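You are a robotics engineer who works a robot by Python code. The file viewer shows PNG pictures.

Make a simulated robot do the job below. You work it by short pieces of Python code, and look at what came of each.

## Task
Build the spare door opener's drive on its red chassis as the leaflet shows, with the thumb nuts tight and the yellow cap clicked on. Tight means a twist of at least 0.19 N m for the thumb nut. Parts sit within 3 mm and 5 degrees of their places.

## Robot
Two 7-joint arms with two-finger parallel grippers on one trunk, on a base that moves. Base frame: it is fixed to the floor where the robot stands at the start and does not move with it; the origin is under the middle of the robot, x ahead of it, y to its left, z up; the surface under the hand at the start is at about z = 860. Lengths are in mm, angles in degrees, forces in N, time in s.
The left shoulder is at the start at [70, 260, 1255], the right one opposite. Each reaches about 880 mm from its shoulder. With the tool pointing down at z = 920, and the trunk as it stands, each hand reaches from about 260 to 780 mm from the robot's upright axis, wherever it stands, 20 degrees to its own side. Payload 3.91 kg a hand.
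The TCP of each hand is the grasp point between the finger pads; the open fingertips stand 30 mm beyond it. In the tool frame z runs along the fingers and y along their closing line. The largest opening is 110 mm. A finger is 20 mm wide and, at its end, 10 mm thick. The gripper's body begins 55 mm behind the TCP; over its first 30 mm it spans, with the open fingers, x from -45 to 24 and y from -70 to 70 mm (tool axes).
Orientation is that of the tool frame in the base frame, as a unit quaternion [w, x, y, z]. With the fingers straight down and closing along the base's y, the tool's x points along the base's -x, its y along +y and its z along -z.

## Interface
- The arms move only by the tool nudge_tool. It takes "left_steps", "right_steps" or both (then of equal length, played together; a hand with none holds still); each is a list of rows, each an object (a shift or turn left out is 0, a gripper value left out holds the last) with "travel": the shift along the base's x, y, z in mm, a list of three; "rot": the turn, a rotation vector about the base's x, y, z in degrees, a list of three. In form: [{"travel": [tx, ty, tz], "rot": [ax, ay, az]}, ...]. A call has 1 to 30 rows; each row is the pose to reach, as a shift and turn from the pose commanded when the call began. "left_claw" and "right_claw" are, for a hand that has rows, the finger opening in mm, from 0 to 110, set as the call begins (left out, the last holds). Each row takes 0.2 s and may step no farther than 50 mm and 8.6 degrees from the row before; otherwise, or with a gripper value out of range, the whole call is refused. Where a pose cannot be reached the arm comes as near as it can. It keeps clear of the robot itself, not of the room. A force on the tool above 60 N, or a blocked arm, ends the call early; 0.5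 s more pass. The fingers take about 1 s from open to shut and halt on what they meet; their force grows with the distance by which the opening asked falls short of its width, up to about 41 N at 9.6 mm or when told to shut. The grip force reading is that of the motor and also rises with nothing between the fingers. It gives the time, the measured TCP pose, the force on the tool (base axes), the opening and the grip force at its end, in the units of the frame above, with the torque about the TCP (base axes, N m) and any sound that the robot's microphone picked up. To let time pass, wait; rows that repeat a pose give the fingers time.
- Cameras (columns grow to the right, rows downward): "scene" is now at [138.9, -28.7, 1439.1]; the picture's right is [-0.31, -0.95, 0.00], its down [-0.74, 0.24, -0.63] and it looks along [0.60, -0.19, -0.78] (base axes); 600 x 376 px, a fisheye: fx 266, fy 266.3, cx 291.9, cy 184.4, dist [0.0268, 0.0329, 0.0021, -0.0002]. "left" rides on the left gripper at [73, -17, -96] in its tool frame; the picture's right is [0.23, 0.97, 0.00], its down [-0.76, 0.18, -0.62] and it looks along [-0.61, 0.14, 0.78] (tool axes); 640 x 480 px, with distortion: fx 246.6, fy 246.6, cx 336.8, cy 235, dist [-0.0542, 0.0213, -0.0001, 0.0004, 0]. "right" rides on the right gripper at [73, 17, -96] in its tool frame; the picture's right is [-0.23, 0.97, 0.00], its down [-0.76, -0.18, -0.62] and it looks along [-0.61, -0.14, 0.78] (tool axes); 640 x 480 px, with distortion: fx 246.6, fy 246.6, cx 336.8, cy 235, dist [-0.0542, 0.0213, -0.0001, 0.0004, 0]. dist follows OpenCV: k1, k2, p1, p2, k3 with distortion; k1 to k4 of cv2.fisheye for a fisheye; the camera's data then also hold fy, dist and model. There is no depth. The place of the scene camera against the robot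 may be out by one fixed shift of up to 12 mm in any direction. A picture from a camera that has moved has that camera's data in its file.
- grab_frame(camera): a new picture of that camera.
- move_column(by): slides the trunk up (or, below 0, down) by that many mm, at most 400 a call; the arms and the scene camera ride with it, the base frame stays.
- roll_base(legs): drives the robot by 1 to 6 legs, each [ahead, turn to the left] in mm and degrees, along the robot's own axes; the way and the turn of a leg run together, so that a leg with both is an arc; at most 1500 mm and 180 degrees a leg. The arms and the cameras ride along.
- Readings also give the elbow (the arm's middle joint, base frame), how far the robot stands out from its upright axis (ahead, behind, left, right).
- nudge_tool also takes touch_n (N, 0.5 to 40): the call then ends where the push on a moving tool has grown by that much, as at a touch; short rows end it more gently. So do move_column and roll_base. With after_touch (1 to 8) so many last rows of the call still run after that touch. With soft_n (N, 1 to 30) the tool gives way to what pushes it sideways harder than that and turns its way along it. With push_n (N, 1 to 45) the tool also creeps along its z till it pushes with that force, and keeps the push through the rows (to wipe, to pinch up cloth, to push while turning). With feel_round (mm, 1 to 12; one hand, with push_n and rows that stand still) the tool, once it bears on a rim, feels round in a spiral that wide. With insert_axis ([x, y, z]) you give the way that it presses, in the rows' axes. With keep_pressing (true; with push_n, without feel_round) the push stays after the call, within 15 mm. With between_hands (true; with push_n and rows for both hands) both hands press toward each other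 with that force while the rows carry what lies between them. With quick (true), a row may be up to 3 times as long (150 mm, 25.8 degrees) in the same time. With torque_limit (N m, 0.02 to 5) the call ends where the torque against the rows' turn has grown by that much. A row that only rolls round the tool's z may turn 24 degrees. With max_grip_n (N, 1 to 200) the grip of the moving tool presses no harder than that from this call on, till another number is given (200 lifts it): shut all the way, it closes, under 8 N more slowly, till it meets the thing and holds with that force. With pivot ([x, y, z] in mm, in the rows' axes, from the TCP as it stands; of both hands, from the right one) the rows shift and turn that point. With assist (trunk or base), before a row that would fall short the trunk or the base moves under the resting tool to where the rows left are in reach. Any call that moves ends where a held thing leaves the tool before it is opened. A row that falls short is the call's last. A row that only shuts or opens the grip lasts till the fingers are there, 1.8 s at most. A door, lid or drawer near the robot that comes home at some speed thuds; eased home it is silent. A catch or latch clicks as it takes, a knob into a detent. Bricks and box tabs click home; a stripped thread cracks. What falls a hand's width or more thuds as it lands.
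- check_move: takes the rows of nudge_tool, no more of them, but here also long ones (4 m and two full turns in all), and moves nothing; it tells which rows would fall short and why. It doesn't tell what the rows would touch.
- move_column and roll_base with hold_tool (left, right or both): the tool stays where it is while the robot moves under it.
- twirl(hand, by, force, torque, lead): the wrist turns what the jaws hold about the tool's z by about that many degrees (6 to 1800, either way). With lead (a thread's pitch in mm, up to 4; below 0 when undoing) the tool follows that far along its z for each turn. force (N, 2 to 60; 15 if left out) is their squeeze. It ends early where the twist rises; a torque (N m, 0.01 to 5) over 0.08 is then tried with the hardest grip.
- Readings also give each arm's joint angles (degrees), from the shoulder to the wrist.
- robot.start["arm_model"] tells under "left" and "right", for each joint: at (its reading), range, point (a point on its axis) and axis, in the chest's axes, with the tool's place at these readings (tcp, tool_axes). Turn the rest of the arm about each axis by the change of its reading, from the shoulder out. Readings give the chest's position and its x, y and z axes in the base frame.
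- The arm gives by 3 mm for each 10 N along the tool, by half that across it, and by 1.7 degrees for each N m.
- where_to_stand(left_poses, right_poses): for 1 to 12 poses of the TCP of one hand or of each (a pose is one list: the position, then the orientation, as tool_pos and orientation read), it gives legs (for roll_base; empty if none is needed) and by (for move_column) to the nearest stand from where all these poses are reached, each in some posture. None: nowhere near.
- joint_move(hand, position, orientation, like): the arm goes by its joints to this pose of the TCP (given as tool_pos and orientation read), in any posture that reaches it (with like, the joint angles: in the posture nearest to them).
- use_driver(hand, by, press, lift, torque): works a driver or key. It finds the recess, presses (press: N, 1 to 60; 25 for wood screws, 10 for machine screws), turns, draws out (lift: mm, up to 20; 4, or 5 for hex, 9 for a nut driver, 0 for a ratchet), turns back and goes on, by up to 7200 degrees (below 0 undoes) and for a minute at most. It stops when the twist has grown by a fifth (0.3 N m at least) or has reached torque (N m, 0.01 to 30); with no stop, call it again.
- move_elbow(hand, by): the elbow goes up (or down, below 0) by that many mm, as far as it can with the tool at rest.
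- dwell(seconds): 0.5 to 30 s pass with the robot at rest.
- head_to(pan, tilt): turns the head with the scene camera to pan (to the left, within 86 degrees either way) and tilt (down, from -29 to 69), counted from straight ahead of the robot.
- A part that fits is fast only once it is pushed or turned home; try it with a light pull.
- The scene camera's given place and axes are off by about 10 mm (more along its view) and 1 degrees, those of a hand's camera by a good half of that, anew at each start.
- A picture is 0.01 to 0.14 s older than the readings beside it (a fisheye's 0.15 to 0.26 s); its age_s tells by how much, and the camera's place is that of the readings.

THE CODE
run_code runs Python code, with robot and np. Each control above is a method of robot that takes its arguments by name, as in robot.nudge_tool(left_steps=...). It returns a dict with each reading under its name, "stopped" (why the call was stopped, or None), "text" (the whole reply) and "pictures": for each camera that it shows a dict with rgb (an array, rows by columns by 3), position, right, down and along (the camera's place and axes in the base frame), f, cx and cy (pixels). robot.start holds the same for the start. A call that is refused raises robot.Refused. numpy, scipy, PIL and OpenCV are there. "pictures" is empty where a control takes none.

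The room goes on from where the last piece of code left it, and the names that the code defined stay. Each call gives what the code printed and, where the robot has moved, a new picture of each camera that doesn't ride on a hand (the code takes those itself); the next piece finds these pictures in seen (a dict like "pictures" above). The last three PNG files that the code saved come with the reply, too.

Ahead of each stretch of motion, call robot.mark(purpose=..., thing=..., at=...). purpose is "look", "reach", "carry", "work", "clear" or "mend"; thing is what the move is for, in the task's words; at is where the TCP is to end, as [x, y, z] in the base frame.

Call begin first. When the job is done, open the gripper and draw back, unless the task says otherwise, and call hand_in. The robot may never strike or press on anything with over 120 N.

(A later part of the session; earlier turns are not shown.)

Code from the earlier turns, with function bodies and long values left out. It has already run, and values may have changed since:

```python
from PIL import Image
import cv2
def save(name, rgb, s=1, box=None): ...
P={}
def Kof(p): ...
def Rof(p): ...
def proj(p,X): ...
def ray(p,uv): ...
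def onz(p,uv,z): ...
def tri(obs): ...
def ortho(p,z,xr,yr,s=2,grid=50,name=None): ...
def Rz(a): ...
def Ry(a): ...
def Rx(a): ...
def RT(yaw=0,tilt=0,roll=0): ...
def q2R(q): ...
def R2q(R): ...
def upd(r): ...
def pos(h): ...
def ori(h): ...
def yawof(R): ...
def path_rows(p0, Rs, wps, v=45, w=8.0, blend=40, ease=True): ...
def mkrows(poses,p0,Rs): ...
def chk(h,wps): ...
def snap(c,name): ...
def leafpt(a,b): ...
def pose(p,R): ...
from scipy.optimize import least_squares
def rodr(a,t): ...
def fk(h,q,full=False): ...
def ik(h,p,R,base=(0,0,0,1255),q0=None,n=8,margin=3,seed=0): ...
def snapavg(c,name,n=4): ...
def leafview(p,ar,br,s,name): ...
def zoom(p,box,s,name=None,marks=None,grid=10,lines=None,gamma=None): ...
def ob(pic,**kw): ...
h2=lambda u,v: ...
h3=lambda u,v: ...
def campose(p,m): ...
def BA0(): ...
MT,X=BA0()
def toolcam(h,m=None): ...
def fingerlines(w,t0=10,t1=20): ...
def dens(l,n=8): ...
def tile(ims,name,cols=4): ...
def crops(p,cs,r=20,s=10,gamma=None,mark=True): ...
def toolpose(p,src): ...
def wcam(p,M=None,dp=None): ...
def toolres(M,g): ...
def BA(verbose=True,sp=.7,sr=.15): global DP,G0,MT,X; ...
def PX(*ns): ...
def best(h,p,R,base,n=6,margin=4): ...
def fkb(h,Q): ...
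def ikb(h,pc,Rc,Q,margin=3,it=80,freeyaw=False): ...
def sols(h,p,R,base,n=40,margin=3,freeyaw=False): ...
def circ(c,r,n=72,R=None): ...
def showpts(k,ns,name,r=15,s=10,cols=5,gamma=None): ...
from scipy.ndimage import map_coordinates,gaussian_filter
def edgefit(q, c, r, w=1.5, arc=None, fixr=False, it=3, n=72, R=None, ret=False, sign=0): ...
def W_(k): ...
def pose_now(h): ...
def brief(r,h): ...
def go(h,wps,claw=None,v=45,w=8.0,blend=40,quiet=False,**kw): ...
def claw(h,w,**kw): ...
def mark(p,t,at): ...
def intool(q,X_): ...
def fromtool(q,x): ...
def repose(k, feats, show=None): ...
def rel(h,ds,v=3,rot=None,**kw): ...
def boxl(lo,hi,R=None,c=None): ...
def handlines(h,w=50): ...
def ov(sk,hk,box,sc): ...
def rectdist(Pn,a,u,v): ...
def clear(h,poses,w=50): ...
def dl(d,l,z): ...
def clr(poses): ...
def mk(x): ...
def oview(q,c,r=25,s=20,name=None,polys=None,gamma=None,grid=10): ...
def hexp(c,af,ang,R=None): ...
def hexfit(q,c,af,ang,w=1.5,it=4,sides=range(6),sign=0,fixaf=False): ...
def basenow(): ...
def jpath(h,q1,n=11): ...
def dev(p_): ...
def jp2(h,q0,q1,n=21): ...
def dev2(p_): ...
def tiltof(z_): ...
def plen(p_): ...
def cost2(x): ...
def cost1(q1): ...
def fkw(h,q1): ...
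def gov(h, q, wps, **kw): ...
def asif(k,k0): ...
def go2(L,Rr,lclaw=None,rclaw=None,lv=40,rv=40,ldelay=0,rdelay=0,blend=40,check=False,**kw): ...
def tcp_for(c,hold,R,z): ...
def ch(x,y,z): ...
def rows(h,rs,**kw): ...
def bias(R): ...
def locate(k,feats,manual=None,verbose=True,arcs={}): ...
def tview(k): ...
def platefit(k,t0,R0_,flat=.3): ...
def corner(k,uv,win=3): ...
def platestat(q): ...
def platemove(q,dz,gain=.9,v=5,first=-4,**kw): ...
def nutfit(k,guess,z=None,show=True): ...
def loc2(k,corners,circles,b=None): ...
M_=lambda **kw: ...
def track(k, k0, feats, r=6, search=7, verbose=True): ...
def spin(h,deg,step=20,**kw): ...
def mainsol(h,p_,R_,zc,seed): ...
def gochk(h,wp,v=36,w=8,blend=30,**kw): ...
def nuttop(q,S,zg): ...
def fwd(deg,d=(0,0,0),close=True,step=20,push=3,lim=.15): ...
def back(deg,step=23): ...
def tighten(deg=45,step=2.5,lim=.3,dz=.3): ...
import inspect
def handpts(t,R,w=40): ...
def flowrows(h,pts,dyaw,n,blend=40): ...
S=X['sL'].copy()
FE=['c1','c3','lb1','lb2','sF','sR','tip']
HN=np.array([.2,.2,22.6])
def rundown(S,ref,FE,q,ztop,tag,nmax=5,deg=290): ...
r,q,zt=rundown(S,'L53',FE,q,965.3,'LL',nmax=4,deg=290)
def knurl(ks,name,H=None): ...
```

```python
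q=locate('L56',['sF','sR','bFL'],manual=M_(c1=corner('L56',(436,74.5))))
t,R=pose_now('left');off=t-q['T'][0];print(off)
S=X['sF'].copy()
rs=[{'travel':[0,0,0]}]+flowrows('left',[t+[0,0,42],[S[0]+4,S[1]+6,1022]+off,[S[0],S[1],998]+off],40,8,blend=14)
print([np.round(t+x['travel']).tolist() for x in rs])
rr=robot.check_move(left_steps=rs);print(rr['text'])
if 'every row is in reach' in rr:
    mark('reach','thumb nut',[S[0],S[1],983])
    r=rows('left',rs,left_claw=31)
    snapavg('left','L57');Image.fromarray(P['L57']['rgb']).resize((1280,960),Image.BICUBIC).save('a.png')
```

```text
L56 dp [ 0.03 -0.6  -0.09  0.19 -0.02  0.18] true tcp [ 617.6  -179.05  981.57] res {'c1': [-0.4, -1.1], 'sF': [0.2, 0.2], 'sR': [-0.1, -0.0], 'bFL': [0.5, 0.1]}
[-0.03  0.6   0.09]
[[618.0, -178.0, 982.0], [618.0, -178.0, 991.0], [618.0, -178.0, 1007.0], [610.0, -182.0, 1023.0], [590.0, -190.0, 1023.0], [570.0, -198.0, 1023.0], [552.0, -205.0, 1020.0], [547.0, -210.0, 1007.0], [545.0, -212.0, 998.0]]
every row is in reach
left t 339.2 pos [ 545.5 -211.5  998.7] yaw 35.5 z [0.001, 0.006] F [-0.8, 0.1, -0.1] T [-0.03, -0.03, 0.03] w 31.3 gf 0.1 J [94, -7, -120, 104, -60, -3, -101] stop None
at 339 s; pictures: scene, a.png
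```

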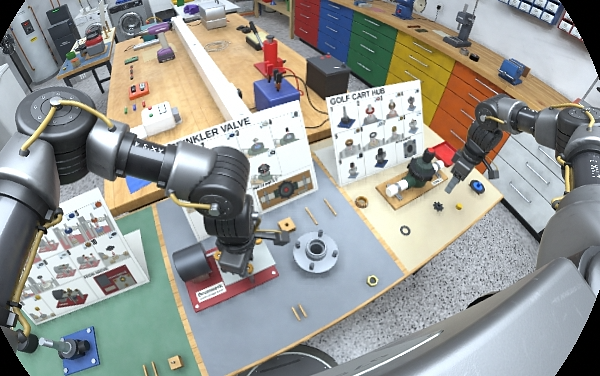

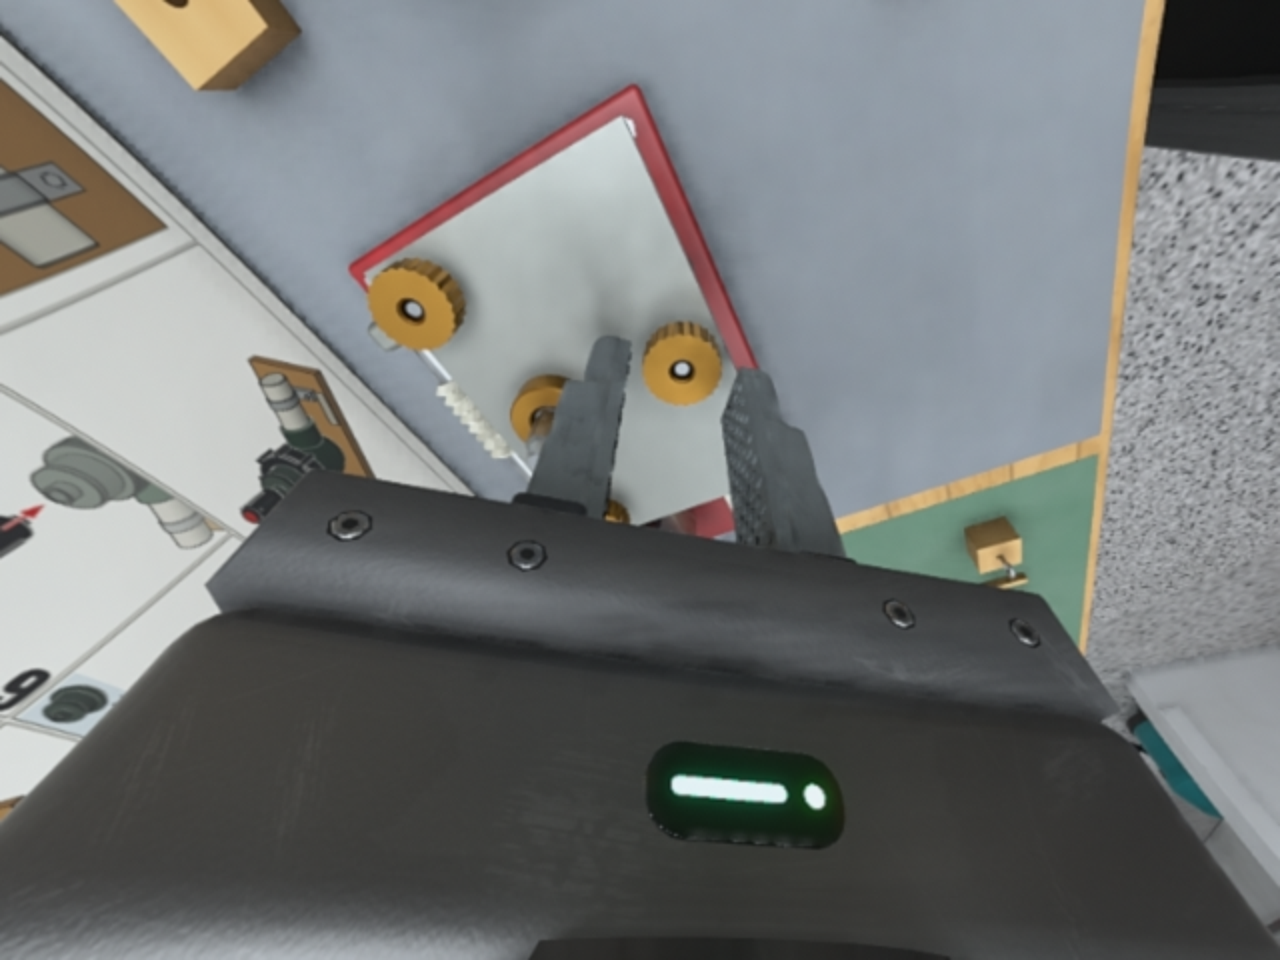

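```python
q=locate('L57',['sF','sR'],manual=M_(c3=corner('L57',(311.5,58)),sF=(341.3,184.7),sR=(206.5,155)))
err=tcp_for(S,HN,RT(35.5),982.8)-q['T'][0];print(err);assert np.linalg.norm(err[:2])<3
r=rel('left',[err*[.85,.85,1]],v=4,touch_n=4)
snapavg('left','L58');c,im=nutfit('L58',[0,0,21.5])
if not r['stopped'] and np.linalg.norm(c[:2])<2.5:
    mark('work','thumb nut',[S[0],S[1],983])
    r=rows('left',[{'rot':[0,0,a]} for a in (0,-1.5,-3,-4.5,-6,-7.5)],left_claw=0,max_grip_n=200,torque_limit=.55)
    snapavg('left','L59');knurl(['L58','L59'],'c.png',[0,0,21.5])
```

```text
L57 dp [ 0.5  -1.81 -0.57  0.01  0.02 -0.  ] true tcp [ 546.02 -213.34  998.14] res {'c3': [0.0, -0.1], 'sF': [-0.3, 0.1], 'sR': [0.2, 0.0]}
[ -0.53   0.39 -15.34]
left t 340.5 pos [ 545.  -212.9  983.3] yaw 35.4 z [0.001, 0.005] F [-0.1, 0.3, -0.2] T [0.02, -0.04, -0.01] w 31.3 gf 0.1 J [92, -7, -121, 103, -59, -4, -102] stop None
L58 hole (array([-0.37,  0.45, 21.5 ]), 3.81, 0.07) rim (array([ 0.54,  0.73, 21.5 ]), 11.12, 0.09)
left t 343.3 pos [ 544.9 -211.8  983.6] yaw 29.3 z [0.002, 0.002] F [2.3, -1.5, 3.4] T [0.02, -0.03, 0.46] w 23.3 gf 41.1 J [92, -7, -122, 103, -58, -4, -108] stop None
L58 [-0.37  0.45 21.5 ]
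L59 [ 0.07  0.15 21.5 ]
at 343 s; pictures: scene, c.png
```

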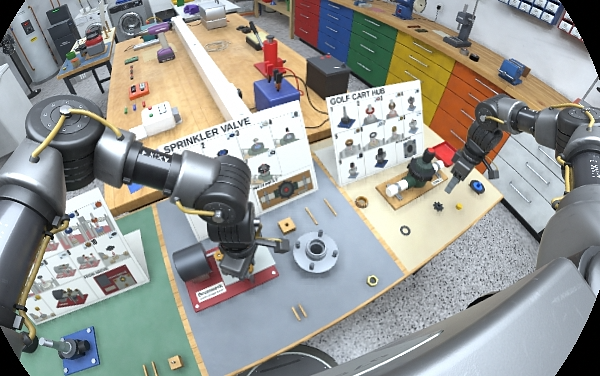

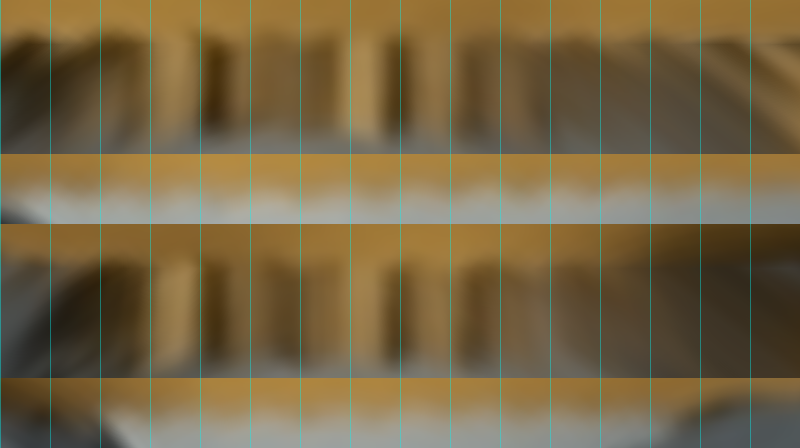

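```python
q54=track('L54','L56',['c1','sF','sR','bFL','tip','lb1']) if False else locate('L54',['sF','sR','bFL'],manual=M_(c1=corner('L54',(464,125))))
C=np.array([592.9,-225.8]);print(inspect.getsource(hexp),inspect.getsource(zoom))
ims=[]
for k in ('L51','L52','L54','L56'):
    q=W_(k);c=proj(q,[C[0],C[1],968]);box=(int(c[0]-28),int(c[1]-28),int(c[0]+28),int(c[1]+28))
    ims.append(zoom(q,box,9,gamma=.7))
tile(ims,'a.png',2)
zoom(W_('L49'),(385,115,520,290),6,'b.png')
```

```text
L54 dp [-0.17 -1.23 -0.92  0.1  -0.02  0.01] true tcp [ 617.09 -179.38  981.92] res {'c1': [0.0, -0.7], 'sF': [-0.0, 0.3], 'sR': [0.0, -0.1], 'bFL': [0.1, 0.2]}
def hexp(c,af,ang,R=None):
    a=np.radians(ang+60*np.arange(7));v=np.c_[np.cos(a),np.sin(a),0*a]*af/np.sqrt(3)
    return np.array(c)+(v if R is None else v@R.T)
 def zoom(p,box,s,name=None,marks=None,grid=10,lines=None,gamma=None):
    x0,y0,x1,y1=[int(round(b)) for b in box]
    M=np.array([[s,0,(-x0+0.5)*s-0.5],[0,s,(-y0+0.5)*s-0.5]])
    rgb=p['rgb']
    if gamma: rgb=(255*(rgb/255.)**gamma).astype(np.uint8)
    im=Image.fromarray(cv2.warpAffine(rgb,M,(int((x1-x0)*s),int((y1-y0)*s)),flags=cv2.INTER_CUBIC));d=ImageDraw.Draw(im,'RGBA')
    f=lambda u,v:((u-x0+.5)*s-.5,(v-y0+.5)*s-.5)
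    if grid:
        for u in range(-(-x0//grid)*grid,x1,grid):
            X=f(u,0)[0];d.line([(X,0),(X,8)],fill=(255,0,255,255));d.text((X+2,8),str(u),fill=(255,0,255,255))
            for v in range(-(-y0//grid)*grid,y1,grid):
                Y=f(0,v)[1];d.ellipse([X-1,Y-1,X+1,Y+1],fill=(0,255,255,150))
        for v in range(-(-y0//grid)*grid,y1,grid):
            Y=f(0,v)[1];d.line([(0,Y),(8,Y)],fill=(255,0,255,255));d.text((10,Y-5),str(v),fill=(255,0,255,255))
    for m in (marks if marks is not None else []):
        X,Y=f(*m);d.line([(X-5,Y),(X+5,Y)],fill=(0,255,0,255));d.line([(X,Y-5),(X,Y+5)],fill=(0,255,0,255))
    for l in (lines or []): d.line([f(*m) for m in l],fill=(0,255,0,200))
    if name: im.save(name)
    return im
at 343 s; pictures: a.png, b.png
```

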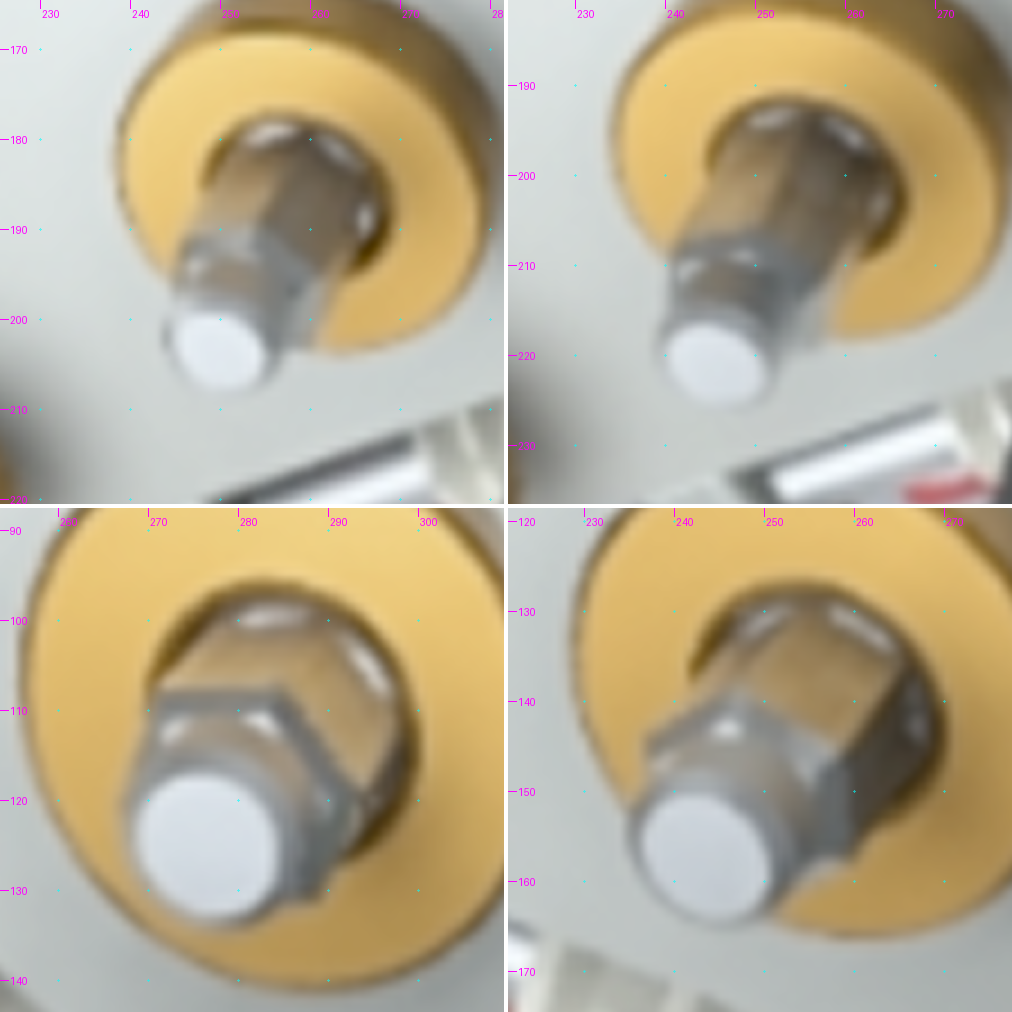

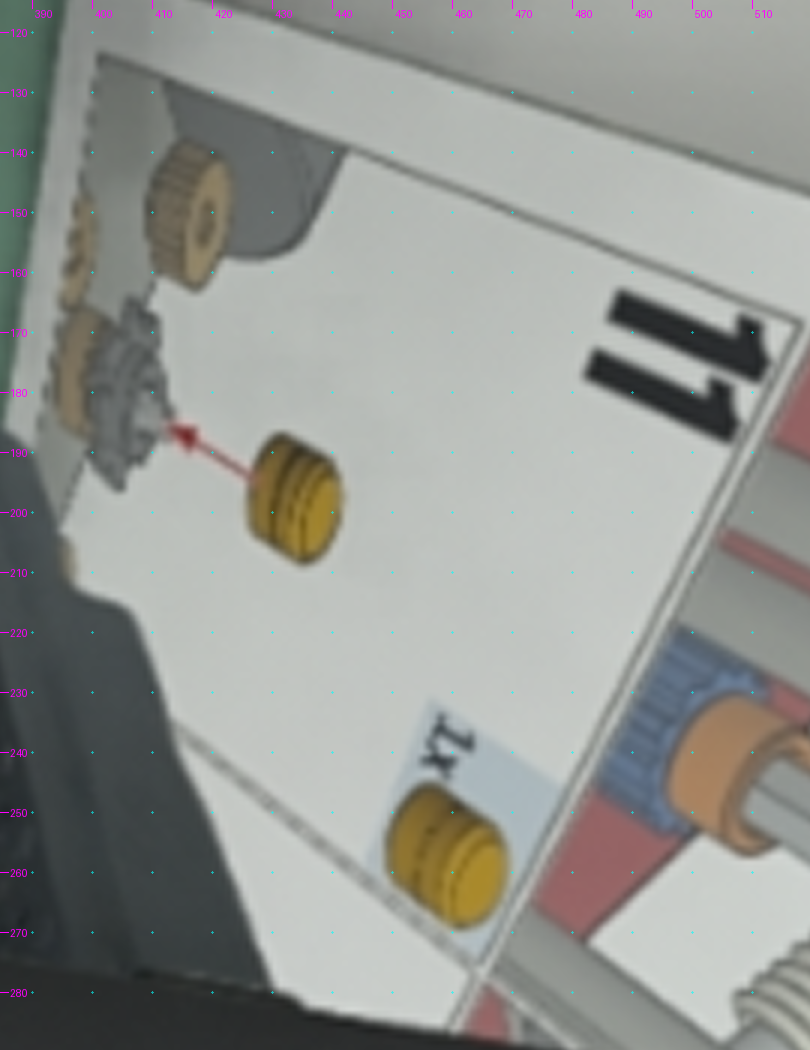

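```python
obs=[('L54',(284.7,107.2)),('L54',(293.6,119.2)),('L54',(271.0,107.8)),('L56',(259.1,146.3)),('L56',(246.8,138.6)),('L56',(259.6,157.3)),('L51',(254.7,189.6))]
def f(x):
    o=[]
    for k,uv in obs:
        d=proj(W_(k),hexp([C[0]+x[3],C[1]+x[4],x[2]],x[1],x[0]))-uv;o+=list(d[np.linalg.norm(d,axis=1).argmin()])
    return np.r_[o,x[3:]*2]
s=min((least_squares(f,[a,10,970,0,0]) for a in (0,20,40)),key=lambda s:s.cost);print(s.x,s.fun.round(1));HX=s.x.copy()
ims=[]
for k in ('L51','L52','L54','L56'):
    q=W_(k);c=proj(q,[C[0],C[1],968]);box=(int(c[0]-28),int(c[1]-28),int(c[0]+28),int(c[1]+28))
    ims.append(zoom(q,box,9,gamma=.7,lines=[proj(q,hexp([C[0]+HX[3],C[1]+HX[4],z],HX[1],HX[0])) for z in (HX[2],958)]))
tile(ims,'a.png',2)
snapavg('right','R34',8);q=W_('R34');print(q['T'][0]);Image.fromarray(P['R34']['rgb']).resize((1280,960),Image.BICUBIC).save('b.png')
oview(q,[306.3,-826.3,870],r=28,s=16,name='c.png',gamma=.5)
```

```text
[  5.44   9.77 972.4    0.28   0.1 ] [ 0.3 -0.1 -0.2  0.1  0.4 -0.1 -0.6 -0.6 -0.   0.   0.2  0.5 -0.2  0.1
  0.6  0.2]
[ 306.78 -827.43 1003.45]
at 343 s; pictures: a.png, b.png, c.png
```

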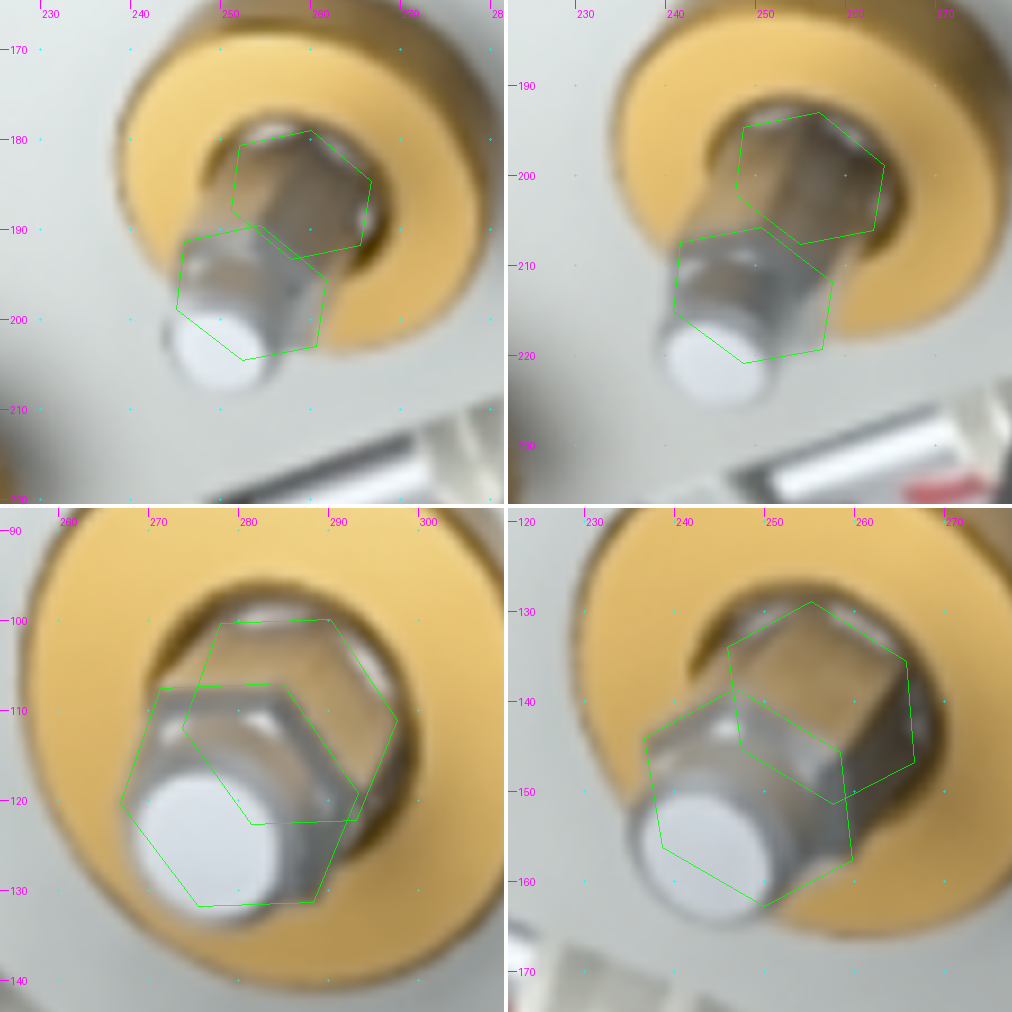

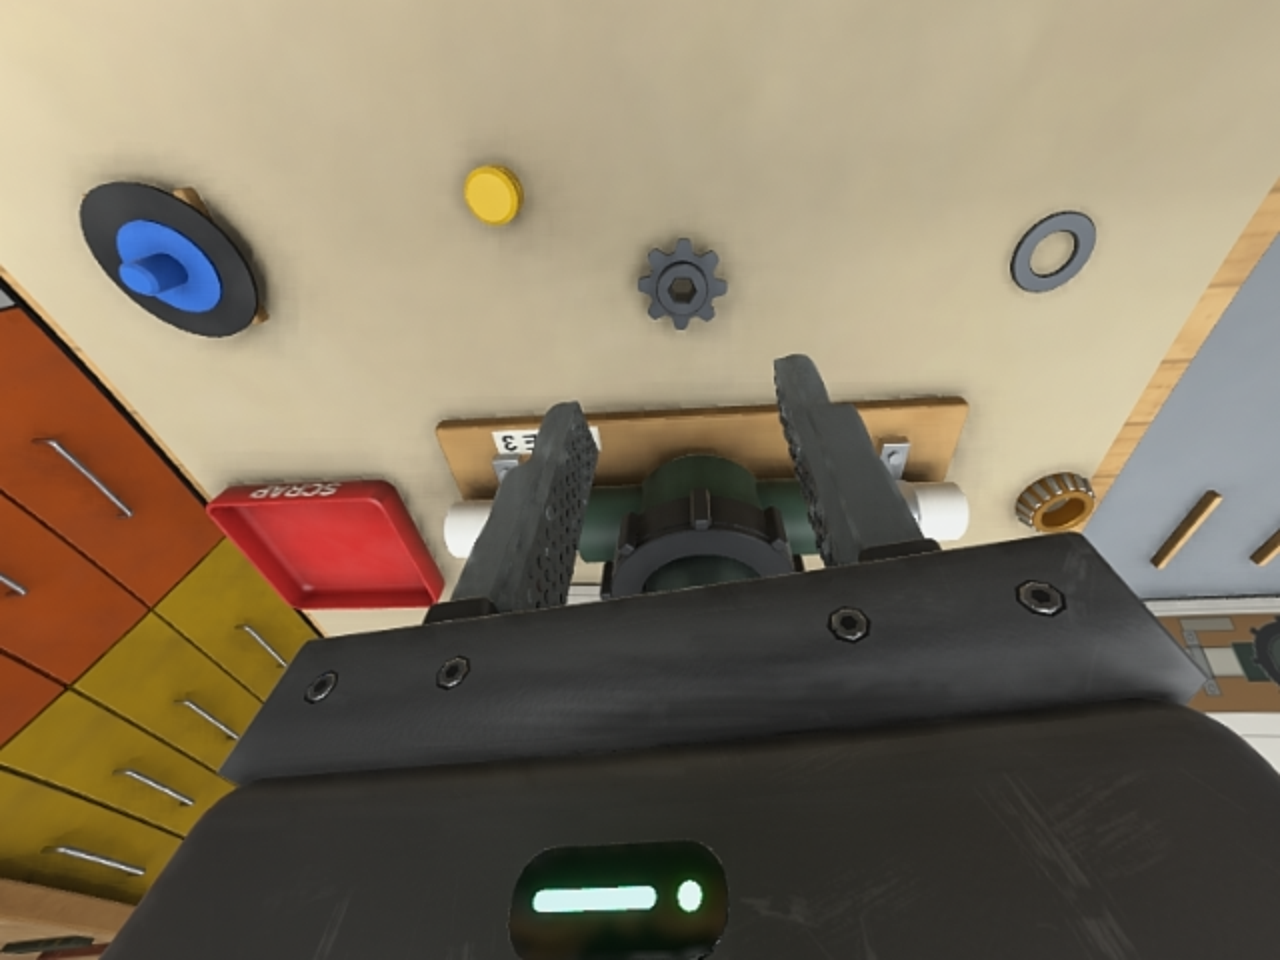

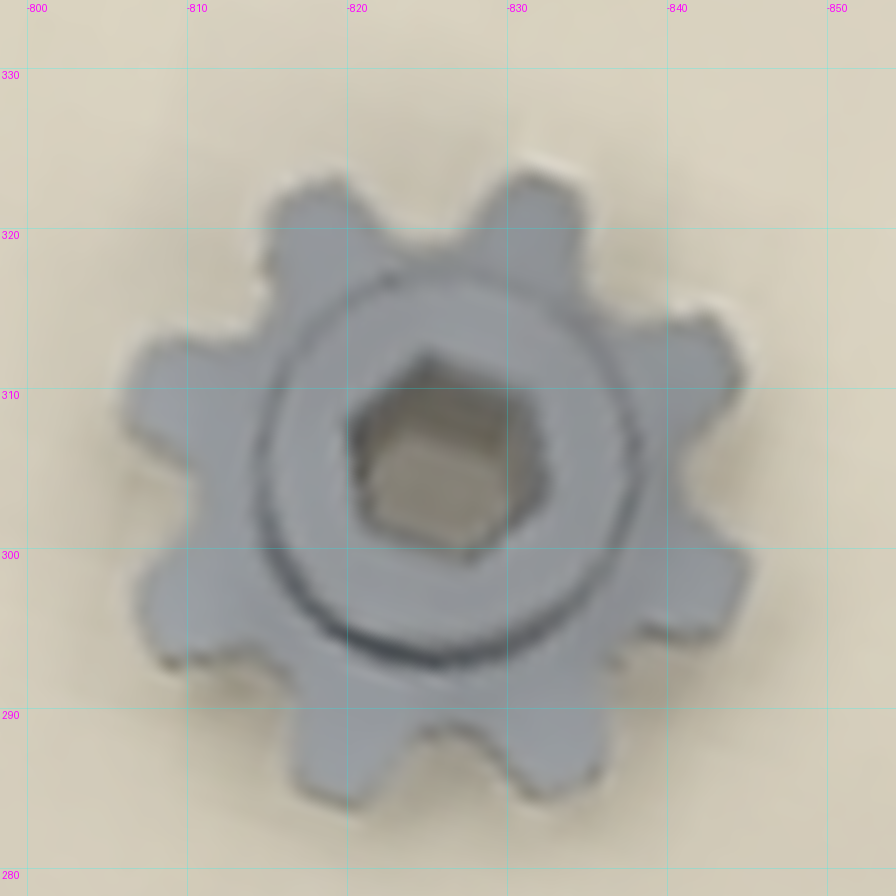

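```python
q=W_('R34')
hf=hexfit(q,[305.5,-826,870],11,11.5,w=1.2);print(hf)
def teeth(q,c,r=17.5,n=8,arc=None):
    a=np.radians(np.arange(0,360,1.));o=[]
    for rr in (r-1,r,r+1):
        uv=proj(q,np.array(c)+rr*np.c_[np.cos(a),np.sin(a),0*a]);v=map_coordinates(q['rgb'].astype(float).sum(2),[uv[:,1],uv[:,0]],order=1)
        z=(-(v-v.mean())*np.exp(1j*n*a)).sum();o.append(np.degrees(np.angle(z))/n%(360/n))
    return np.round(o,1)
for z in (862,864,866,868): print(z,onz(q,proj(q,[303.5,-825.7,870]),z))
print(teeth(q,[303.5,-825.7,870]))
for z in (920,940,960,980): print('valve lug',z,onz(q,(350.5,262),z),onz(q,(312,275),z),onz(q,(391,272),z))
print('cap',edgefit(q,onz(q,(246,98),869),9,w=1.5))
```

```text
(array([ 305.5 , -826.25,  870.  ]), 12.14, 9.4, 0.06)
862 [ 305.9  -826.44  862.  ]
864 [ 305.3  -826.25  864.  ]
866 [ 304.7  -826.07  866.  ]
868 [ 304.1  -825.88  868.  ]
[25.  25.5 25.1]
valve lug 920 [ 404.53 -847.33  920.  ] [ 410.66 -891.45  920.  ] [ 431.37 -811.1   920.  ]
valve lug 940 [ 385.53 -842.54  940.  ] [ 390.97 -881.72  940.  ] [ 409.36 -810.38  940.  ]
valve lug 960 [ 366.53 -837.76  960.  ] [ 371.28 -871.99  960.  ] [ 387.35 -809.65  960.  ]
valve lug 980 [ 347.53 -832.97  980.  ] [ 351.6  -862.25  980.  ] [ 365.35 -808.92  980.  ]
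cap (array([ 242.72, -890.14,  869.  ]), 10.48, 0.16)
at 343 s; pictures: none, as the robot has not moved
```

```python
tl,Rl=pose_now('left')
mark('reach','black sprocket',[305.5,-826,891])
r=go2([(tl+[0,0,55],Rl),([500,60,1080],RT(25))],[([305.5,-825.8,908],RT(2.7))],lclaw=36,rclaw=54,lv=36,rv=14,ldelay=2,rdelay=4,blend=25)
snapavg('right','R35',6);q=W_('R35');Image.fromarray(P['R35']['rgb']).resize((1280,960),Image.BICUBIC).save('b.png')
oview(q,[305.5,-826.3,870],r=32,s=14,name='c.png',gamma=.6)
```

```text
Traceback (most recent call last):
  File "code138", line 3, in <module>
    r=go2([(tl+[0,0,55],Rl),([500,60,1080],RT(25))],[([305.5,-825.8,908],RT(2.7))],lclaw=36,rclaw=54,lv=36,rv=14,ldelay=2,rdelay=4,blend=25)
  File "code61", line 9, in go2
    if 'every row is in reach' not in rr: raise RuntimeError(rr['text'])
                                          ^^^^^^^^^^^^^^^^^^^^^^^^^^^^^^
RuntimeError: left hand would fall short: row 10, 11, 12, 13 (row 10: joint 3, 4 at its end (1 is at the shoulder); short by 13.0 mm and 0.0 degrees; the last pose is in reach with the trunk moved by -350.0 mm; with assist the robot looks for a place from which the rows are in reach)
at 343 s; pictures: scene
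```

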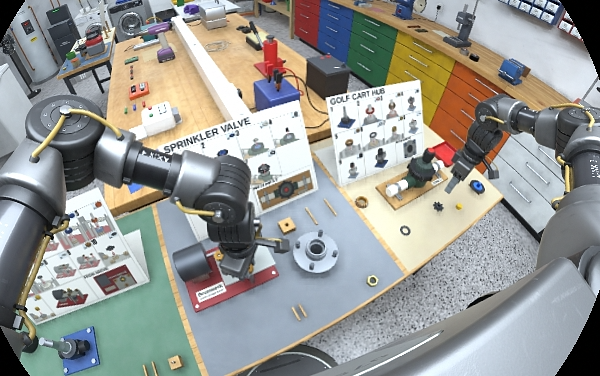

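```python
for pk,yw in (([560,60,1060],50),([590,60,1060],55),([610,80,1055],60),([640,80,1055],70)):
    try:
        go2([(tl+[0,0,55],Rl),(pk,RT(yw))],[([305.5,-825.8,908],RT(2.7))],lv=36,rv=14,ldelay=2,rdelay=4,blend=25,check=True);print(pk,'ok');break
    except RuntimeError as e: print(pk,e)
else: raise SystemExit
mark('reach','black sprocket',[305.5,-826,891])
r=go2([(tl+[0,0,55],Rl),(pk,RT(yw))],[([305.5,-825.8,908],RT(2.7))],lclaw=36,rclaw=53,lv=36,rv=14,ldelay=2,rdelay=4,blend=25)
snapavg('right','R35',6);q=W_('R35');Image.fromarray(P['R35']['rgb']).resize((1280,960),Image.BICUBIC).save('b.png')
oview(q,[305.5,-826.3,870],r=32,s=14,name='c.png',gamma=.6)
```

```text
[560, 60, 1060] left hand would fall short: row 12, 13 (row 12: joint 3, 4 at its end (1 is at the shoulder); short by 32.0 mm and 2.0 degrees; the last pose is in reach with the trunk moved by 50.0 mm; with assist the robot looks for a place from which the rows are in reach)
[590, 60, 1060] ok
left t 348.2 pos [ 590.1   61.8 1057. ] yaw 54.0 z [-0.004, 0.003] F [-0.2, 0.2, -0.1] T [0.02, -0.04, 0.0] w 36.0 gf 0.1 J [114, 26, -147, 144, -44, -19, -93] stop None
right t 348.2 pos [ 305.4 -825.8  908.1] yaw 2.5 z [0.002, 0.001] F [0.2, -0.6, 0.3] T [-0.02, -0.02, 0.0] w 53.3 gf 0.1 J [78, 63, -124, 60, -47, 16, 68] stop None
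at 348 s; pictures: scene, b.png, c.png
```

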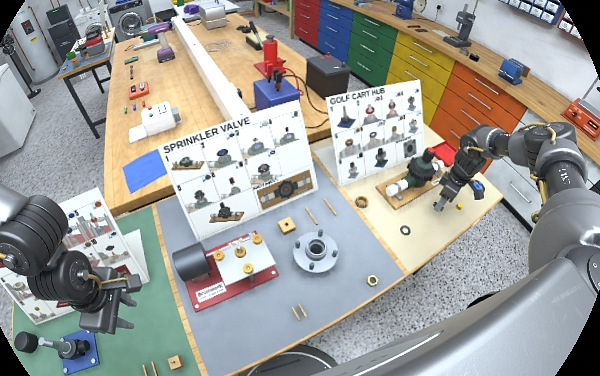

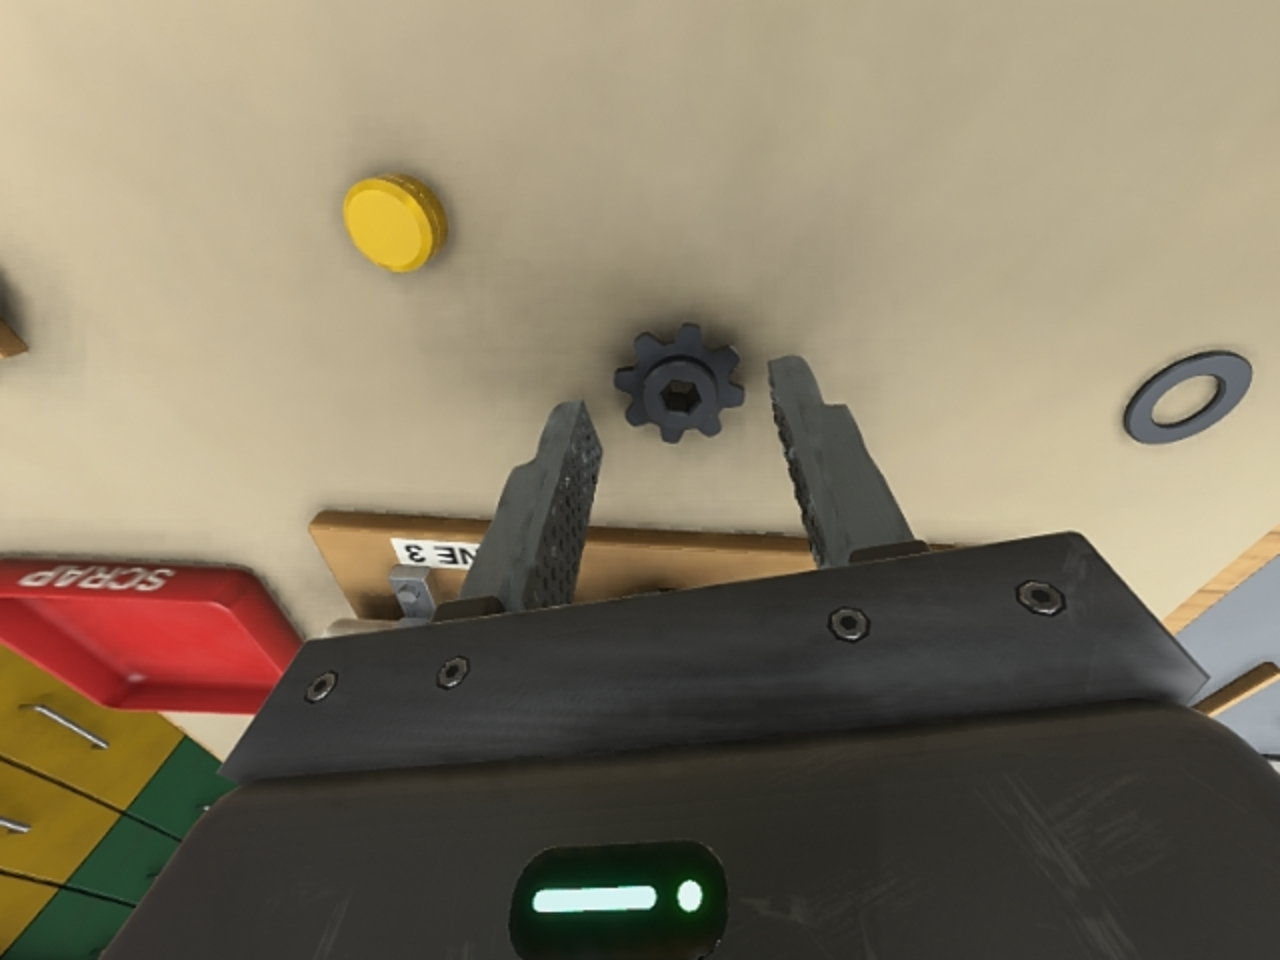

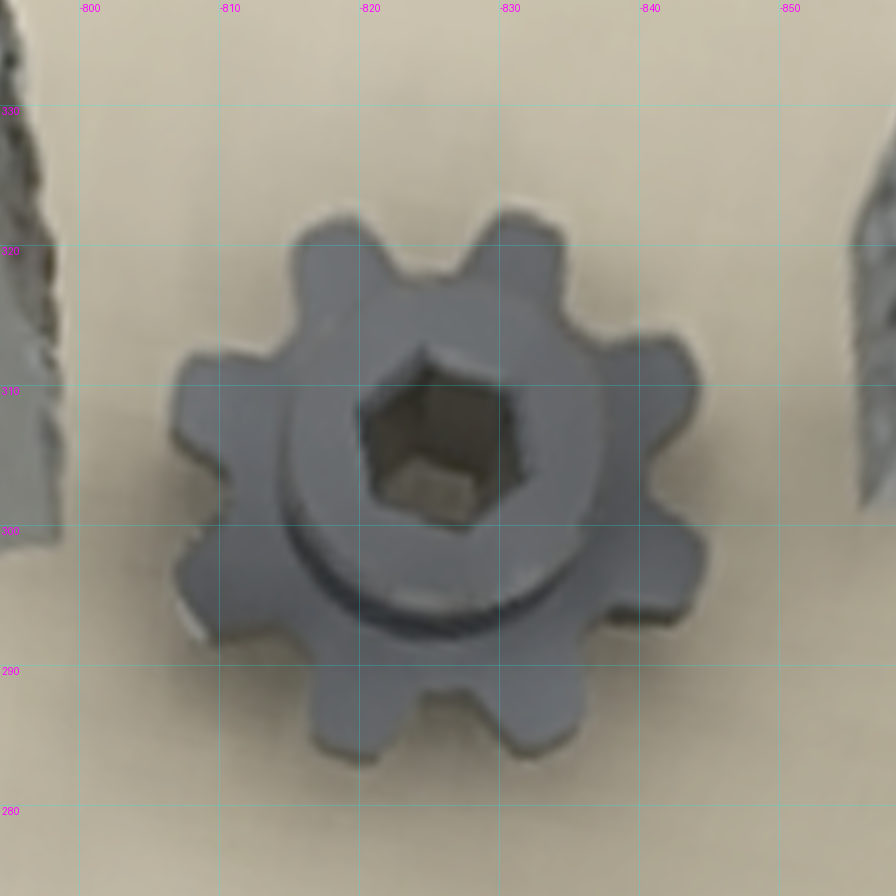

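```python
print(hexfit(q,[306,-826,870],11,10.5,w=.8,sign=1),teeth(q,[302.8,-825.5,870]))
c1_=edgefit(W_('R34'),onz(W_('R34'),(245,98),870),8.3,w=.8,sign=-1);c2_=edgefit(q,onz(q,(192.5,113.5),870),8.3,w=.8,sign=-1);print(c1_,c2_)
print(tri([(W_('R34'),proj(W_('R34'),c1_[0])),(q,proj(q,c2_[0]))]))
zoom(q,(160,75,240,150),10,'a.png',lines=[proj(q,circ(c2_[0],c2_[1]))])
r=go('right',[([305.3,-825.5,891.3],RT(2.7))],v=3.5,touch_n=3.5)
snapavg('right','R36',4);q=tview('R36');zoom(q,(280,150,400,270),7,'c.png',gamma=.6);print(hexfit(q,[0,-.5,20],11,-7.5,w=1.2,sign=1))
```

```text
(array([ 305.68, -825.75,  870.  ]), 11.24, 9.3, 0.17) [24.2 24.6 24.8]
(array([ 243.29, -891.01,  870.  ]), 9.02, 0.05) (array([ 243.84, -890.74,  870.  ]), 9.02, 0.04)
(array([ 243.59, -891.05,  869.64]), [array([0.3, 0.3]), array([-0.5, -0.6])])
right t 350.6 pos [ 305.2 -826.   891.5] yaw 2.9 z [0.002, 0.0] F [0.1, 0.6, 0.9] T [0.0, 0.01, -0.01] w 53.3 gf 0.0 J [75, 61, -123, 57, -45, 17, 67] stop None
(array([ 0.66, -0.26, 20.  ]), 11.02, -7.6, 0.18)
at 351 s; pictures: scene, a.png, c.png
```

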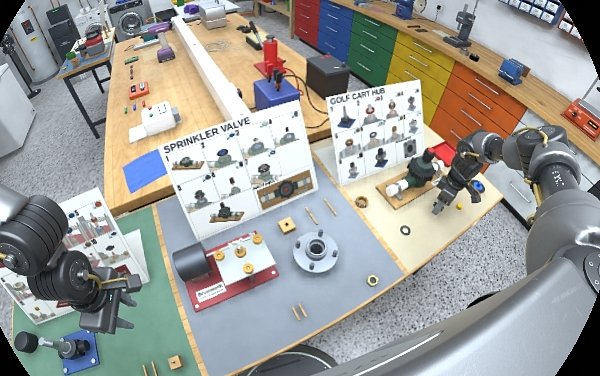

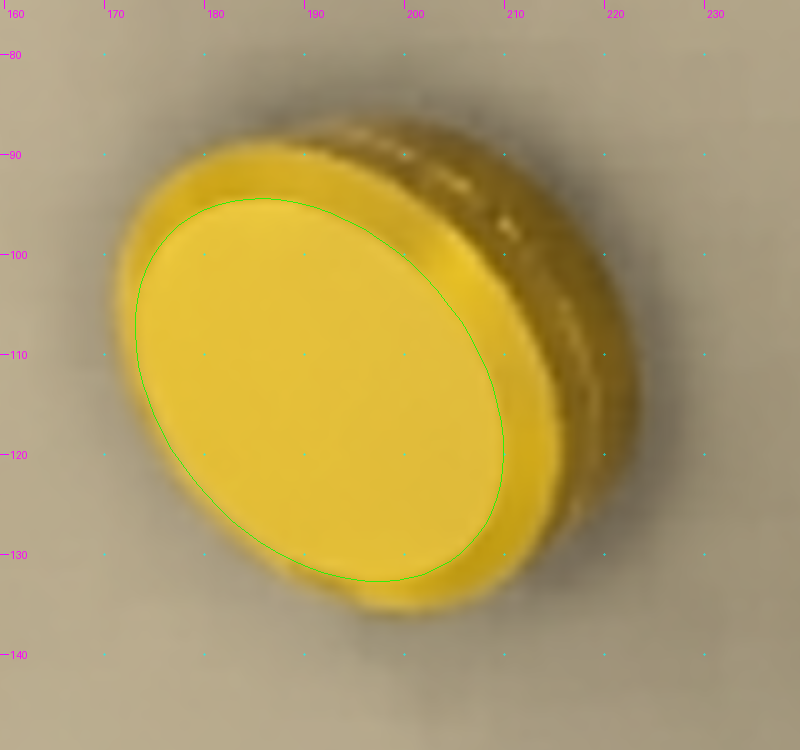

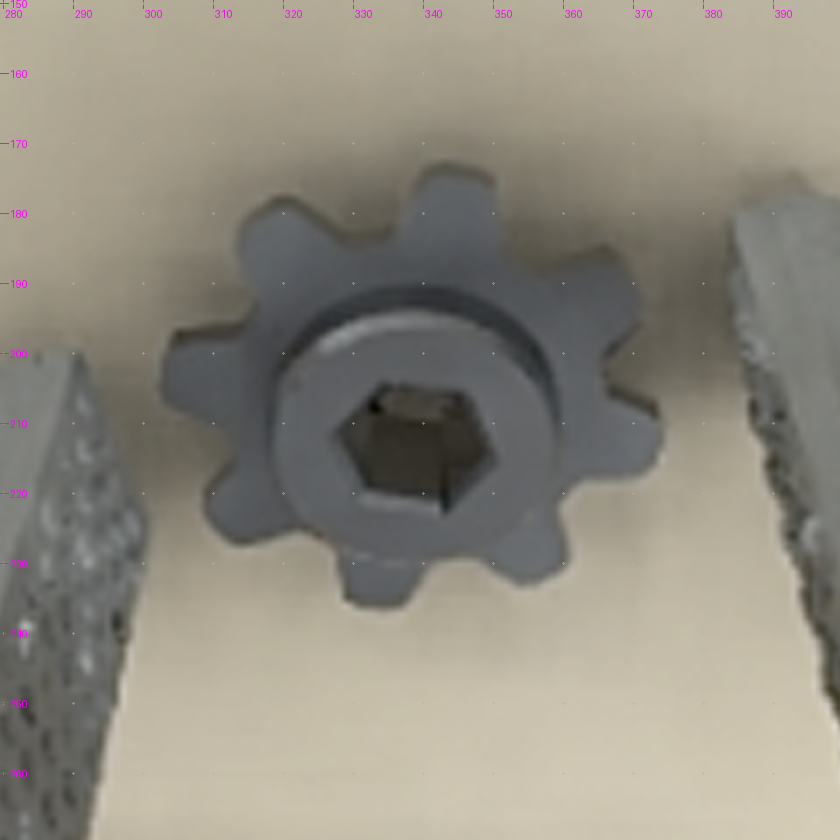

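```python
q=tview('R36')
def ony(q,uv,y):
    d=ray(q,uv);return q['position']+d*(y-q['position'][1])/d[1]
print(ony(q,(290.5,199.5),-27.1),ony(q,(301,224),-27.1),ony(q,(384,180),26.1))
# hub top from three heights
print(tri([(W_('R34'),proj(W_('R34'),[305.5,-826.25,870])),(W_('R35'),proj(W_('R35'),[305.68,-825.75,870])),(W_('R36'),proj(q,[.66,-.26,20]))]))
top=onz(q,proj(q,[.66,-.26,20]),21.3);print(top)
def gearp(c,ang,r0=15,r1=20):
    o=[]
    for i in range(8):
        for da,r_ in ((-14,r0),(-6,r1),(6,r1),(14,r0)): a=np.radians(ang+45*i+da);o.append([r_*np.cos(a),r_*np.sin(a),0])
    return np.array(c)+np.array(o+o[:1])
tile([zoom(q,(280,160,400,250),6,gamma=.6,lines=[proj(q,gearp(top+[0,0,dz],22.7)),proj(q,hexp(top+[0,0,dh],11,-7.5))]) for dz,dh in ((3.5,12),(4.5,13),(5.5,14),(8,15))],'c.png',2)
```

```text
[ 10.01 -27.1   29.62] [ -8.77 -27.1   30.75] [16.12 26.1  17.65]
(array([ 305.36, -826.12,  870.46]), [array([ 0.1, -0. ]), array([-0.7,  0. ]), array([0.6, 0. ])])
[-0.17 -0.45 21.3 ]
at 351 s; pictures: c.png
```

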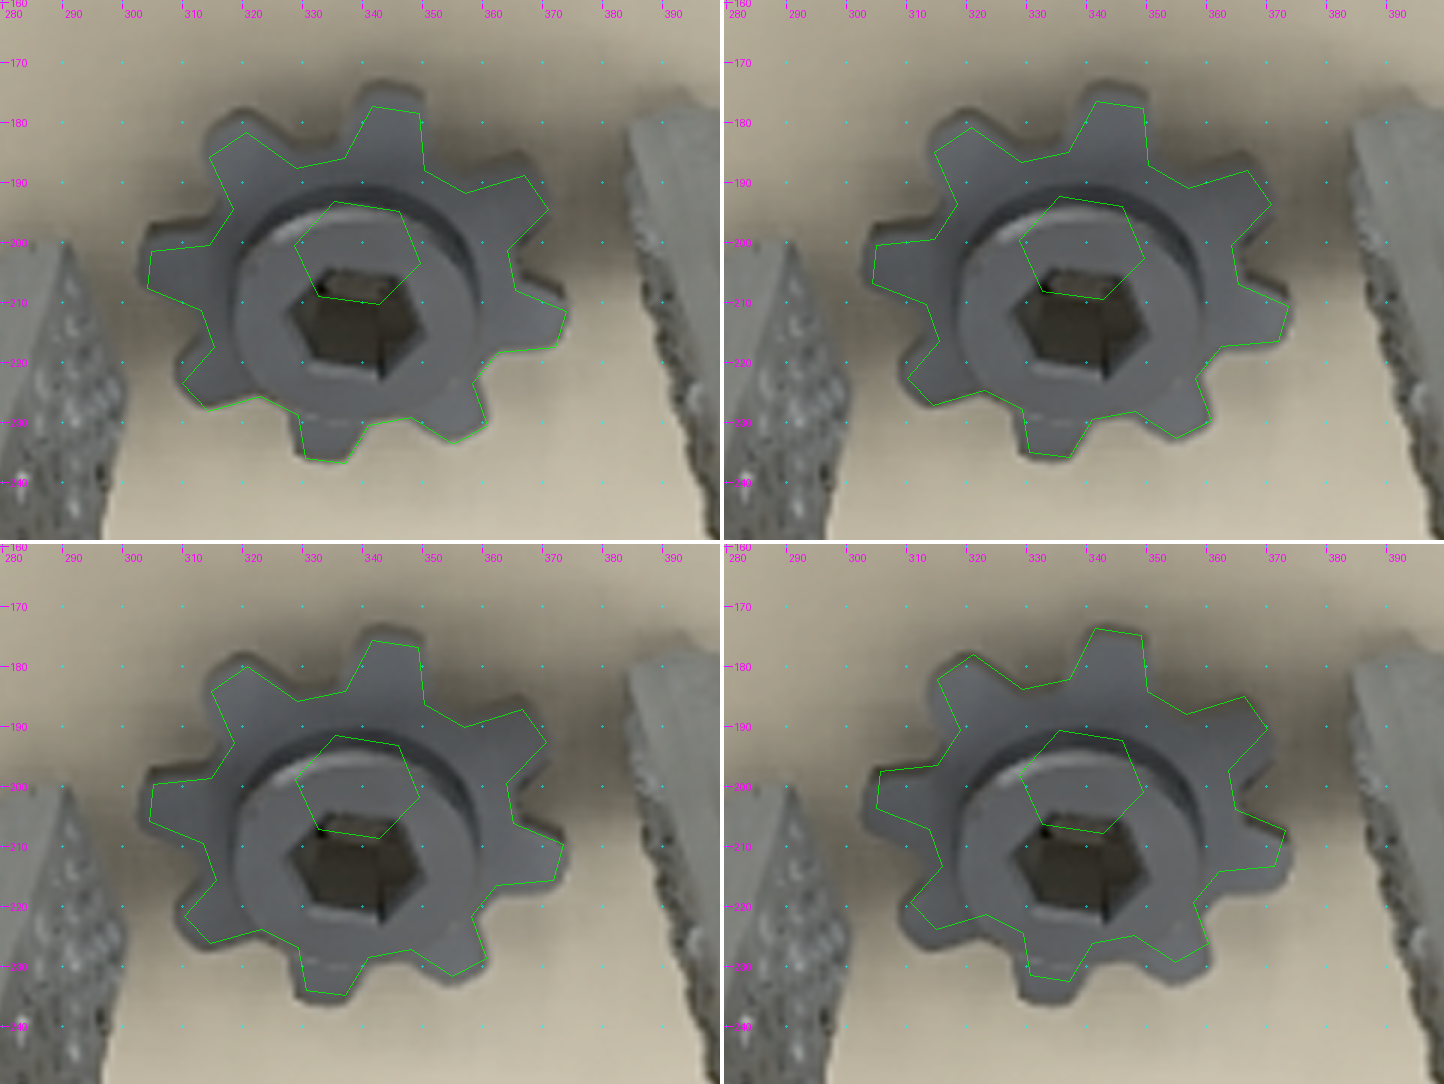

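```python
r=claw('right',0,max_grip_n=20)
snapavg('right','R37',4);q=tview('R37');zoom(q,(280,150,400,270),7,'c.png',gamma=.6);hf=hexfit(q,[0,-.5,21.3],11,-7.5,w=1.2,sign=1);print(hf,teeth(q,hf[0]+[0,0,5],r=17))
assert 36<r['right_grip_width']<42 and np.linalg.norm(hf[0][:2])<2.5
HS=hf[0].copy();ys=65.4+hf[2];Rs_=RT(ys);T_=tcp_for(C,HS,Rs_,1022);print(ys,T_)
mark('carry','black sprocket',[T_[0],T_[1],991])
r=gochk('right',[([305,-822,990],RT(4)),([T_[0]-12,T_[1]-25,1042],RT(ys-3)),(T_,Rs_)],v=36,blend=35)
snapavg('right','R38',6);Image.fromarray(P['R38']['rgb']).resize((1280,960),Image.BICUBIC).save('b.png')
```

```text
right t 351.8 pos [ 304.5 -826.   891.5] yaw 2.9 z [-0.003, -0.003] F [-0.5, 0.2, 0.3] T [0.0, 0.01, -0.03] w 37.5 gf 17.2 J [75, 61, -123, 57, -45, 16, 67] stop None
    left_mean force : [0.17, -0.04, -0.03]
    right_mean force : [0.08, -0.08, -0.09]
(array([-0.87, -0.12, 21.3 ]), 11.23, -7.1, 0.13) [23.9 24.4 24.3]
58.300000000000004 [ 592.34 -226.48 1022.  ]
right t 356.8 pos [ 593.8 -224.8 1022. ] yaw 58.4 z [0.003, -0.002] F [-0.4, 0.5, -0.1] T [0.0, 0.0, 0.04] w 37.5 gf 16.5 J [90, -2, -109, 96, -71, -2, 104] stop None
at 357 s; pictures: scene, c.png, b.png
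```

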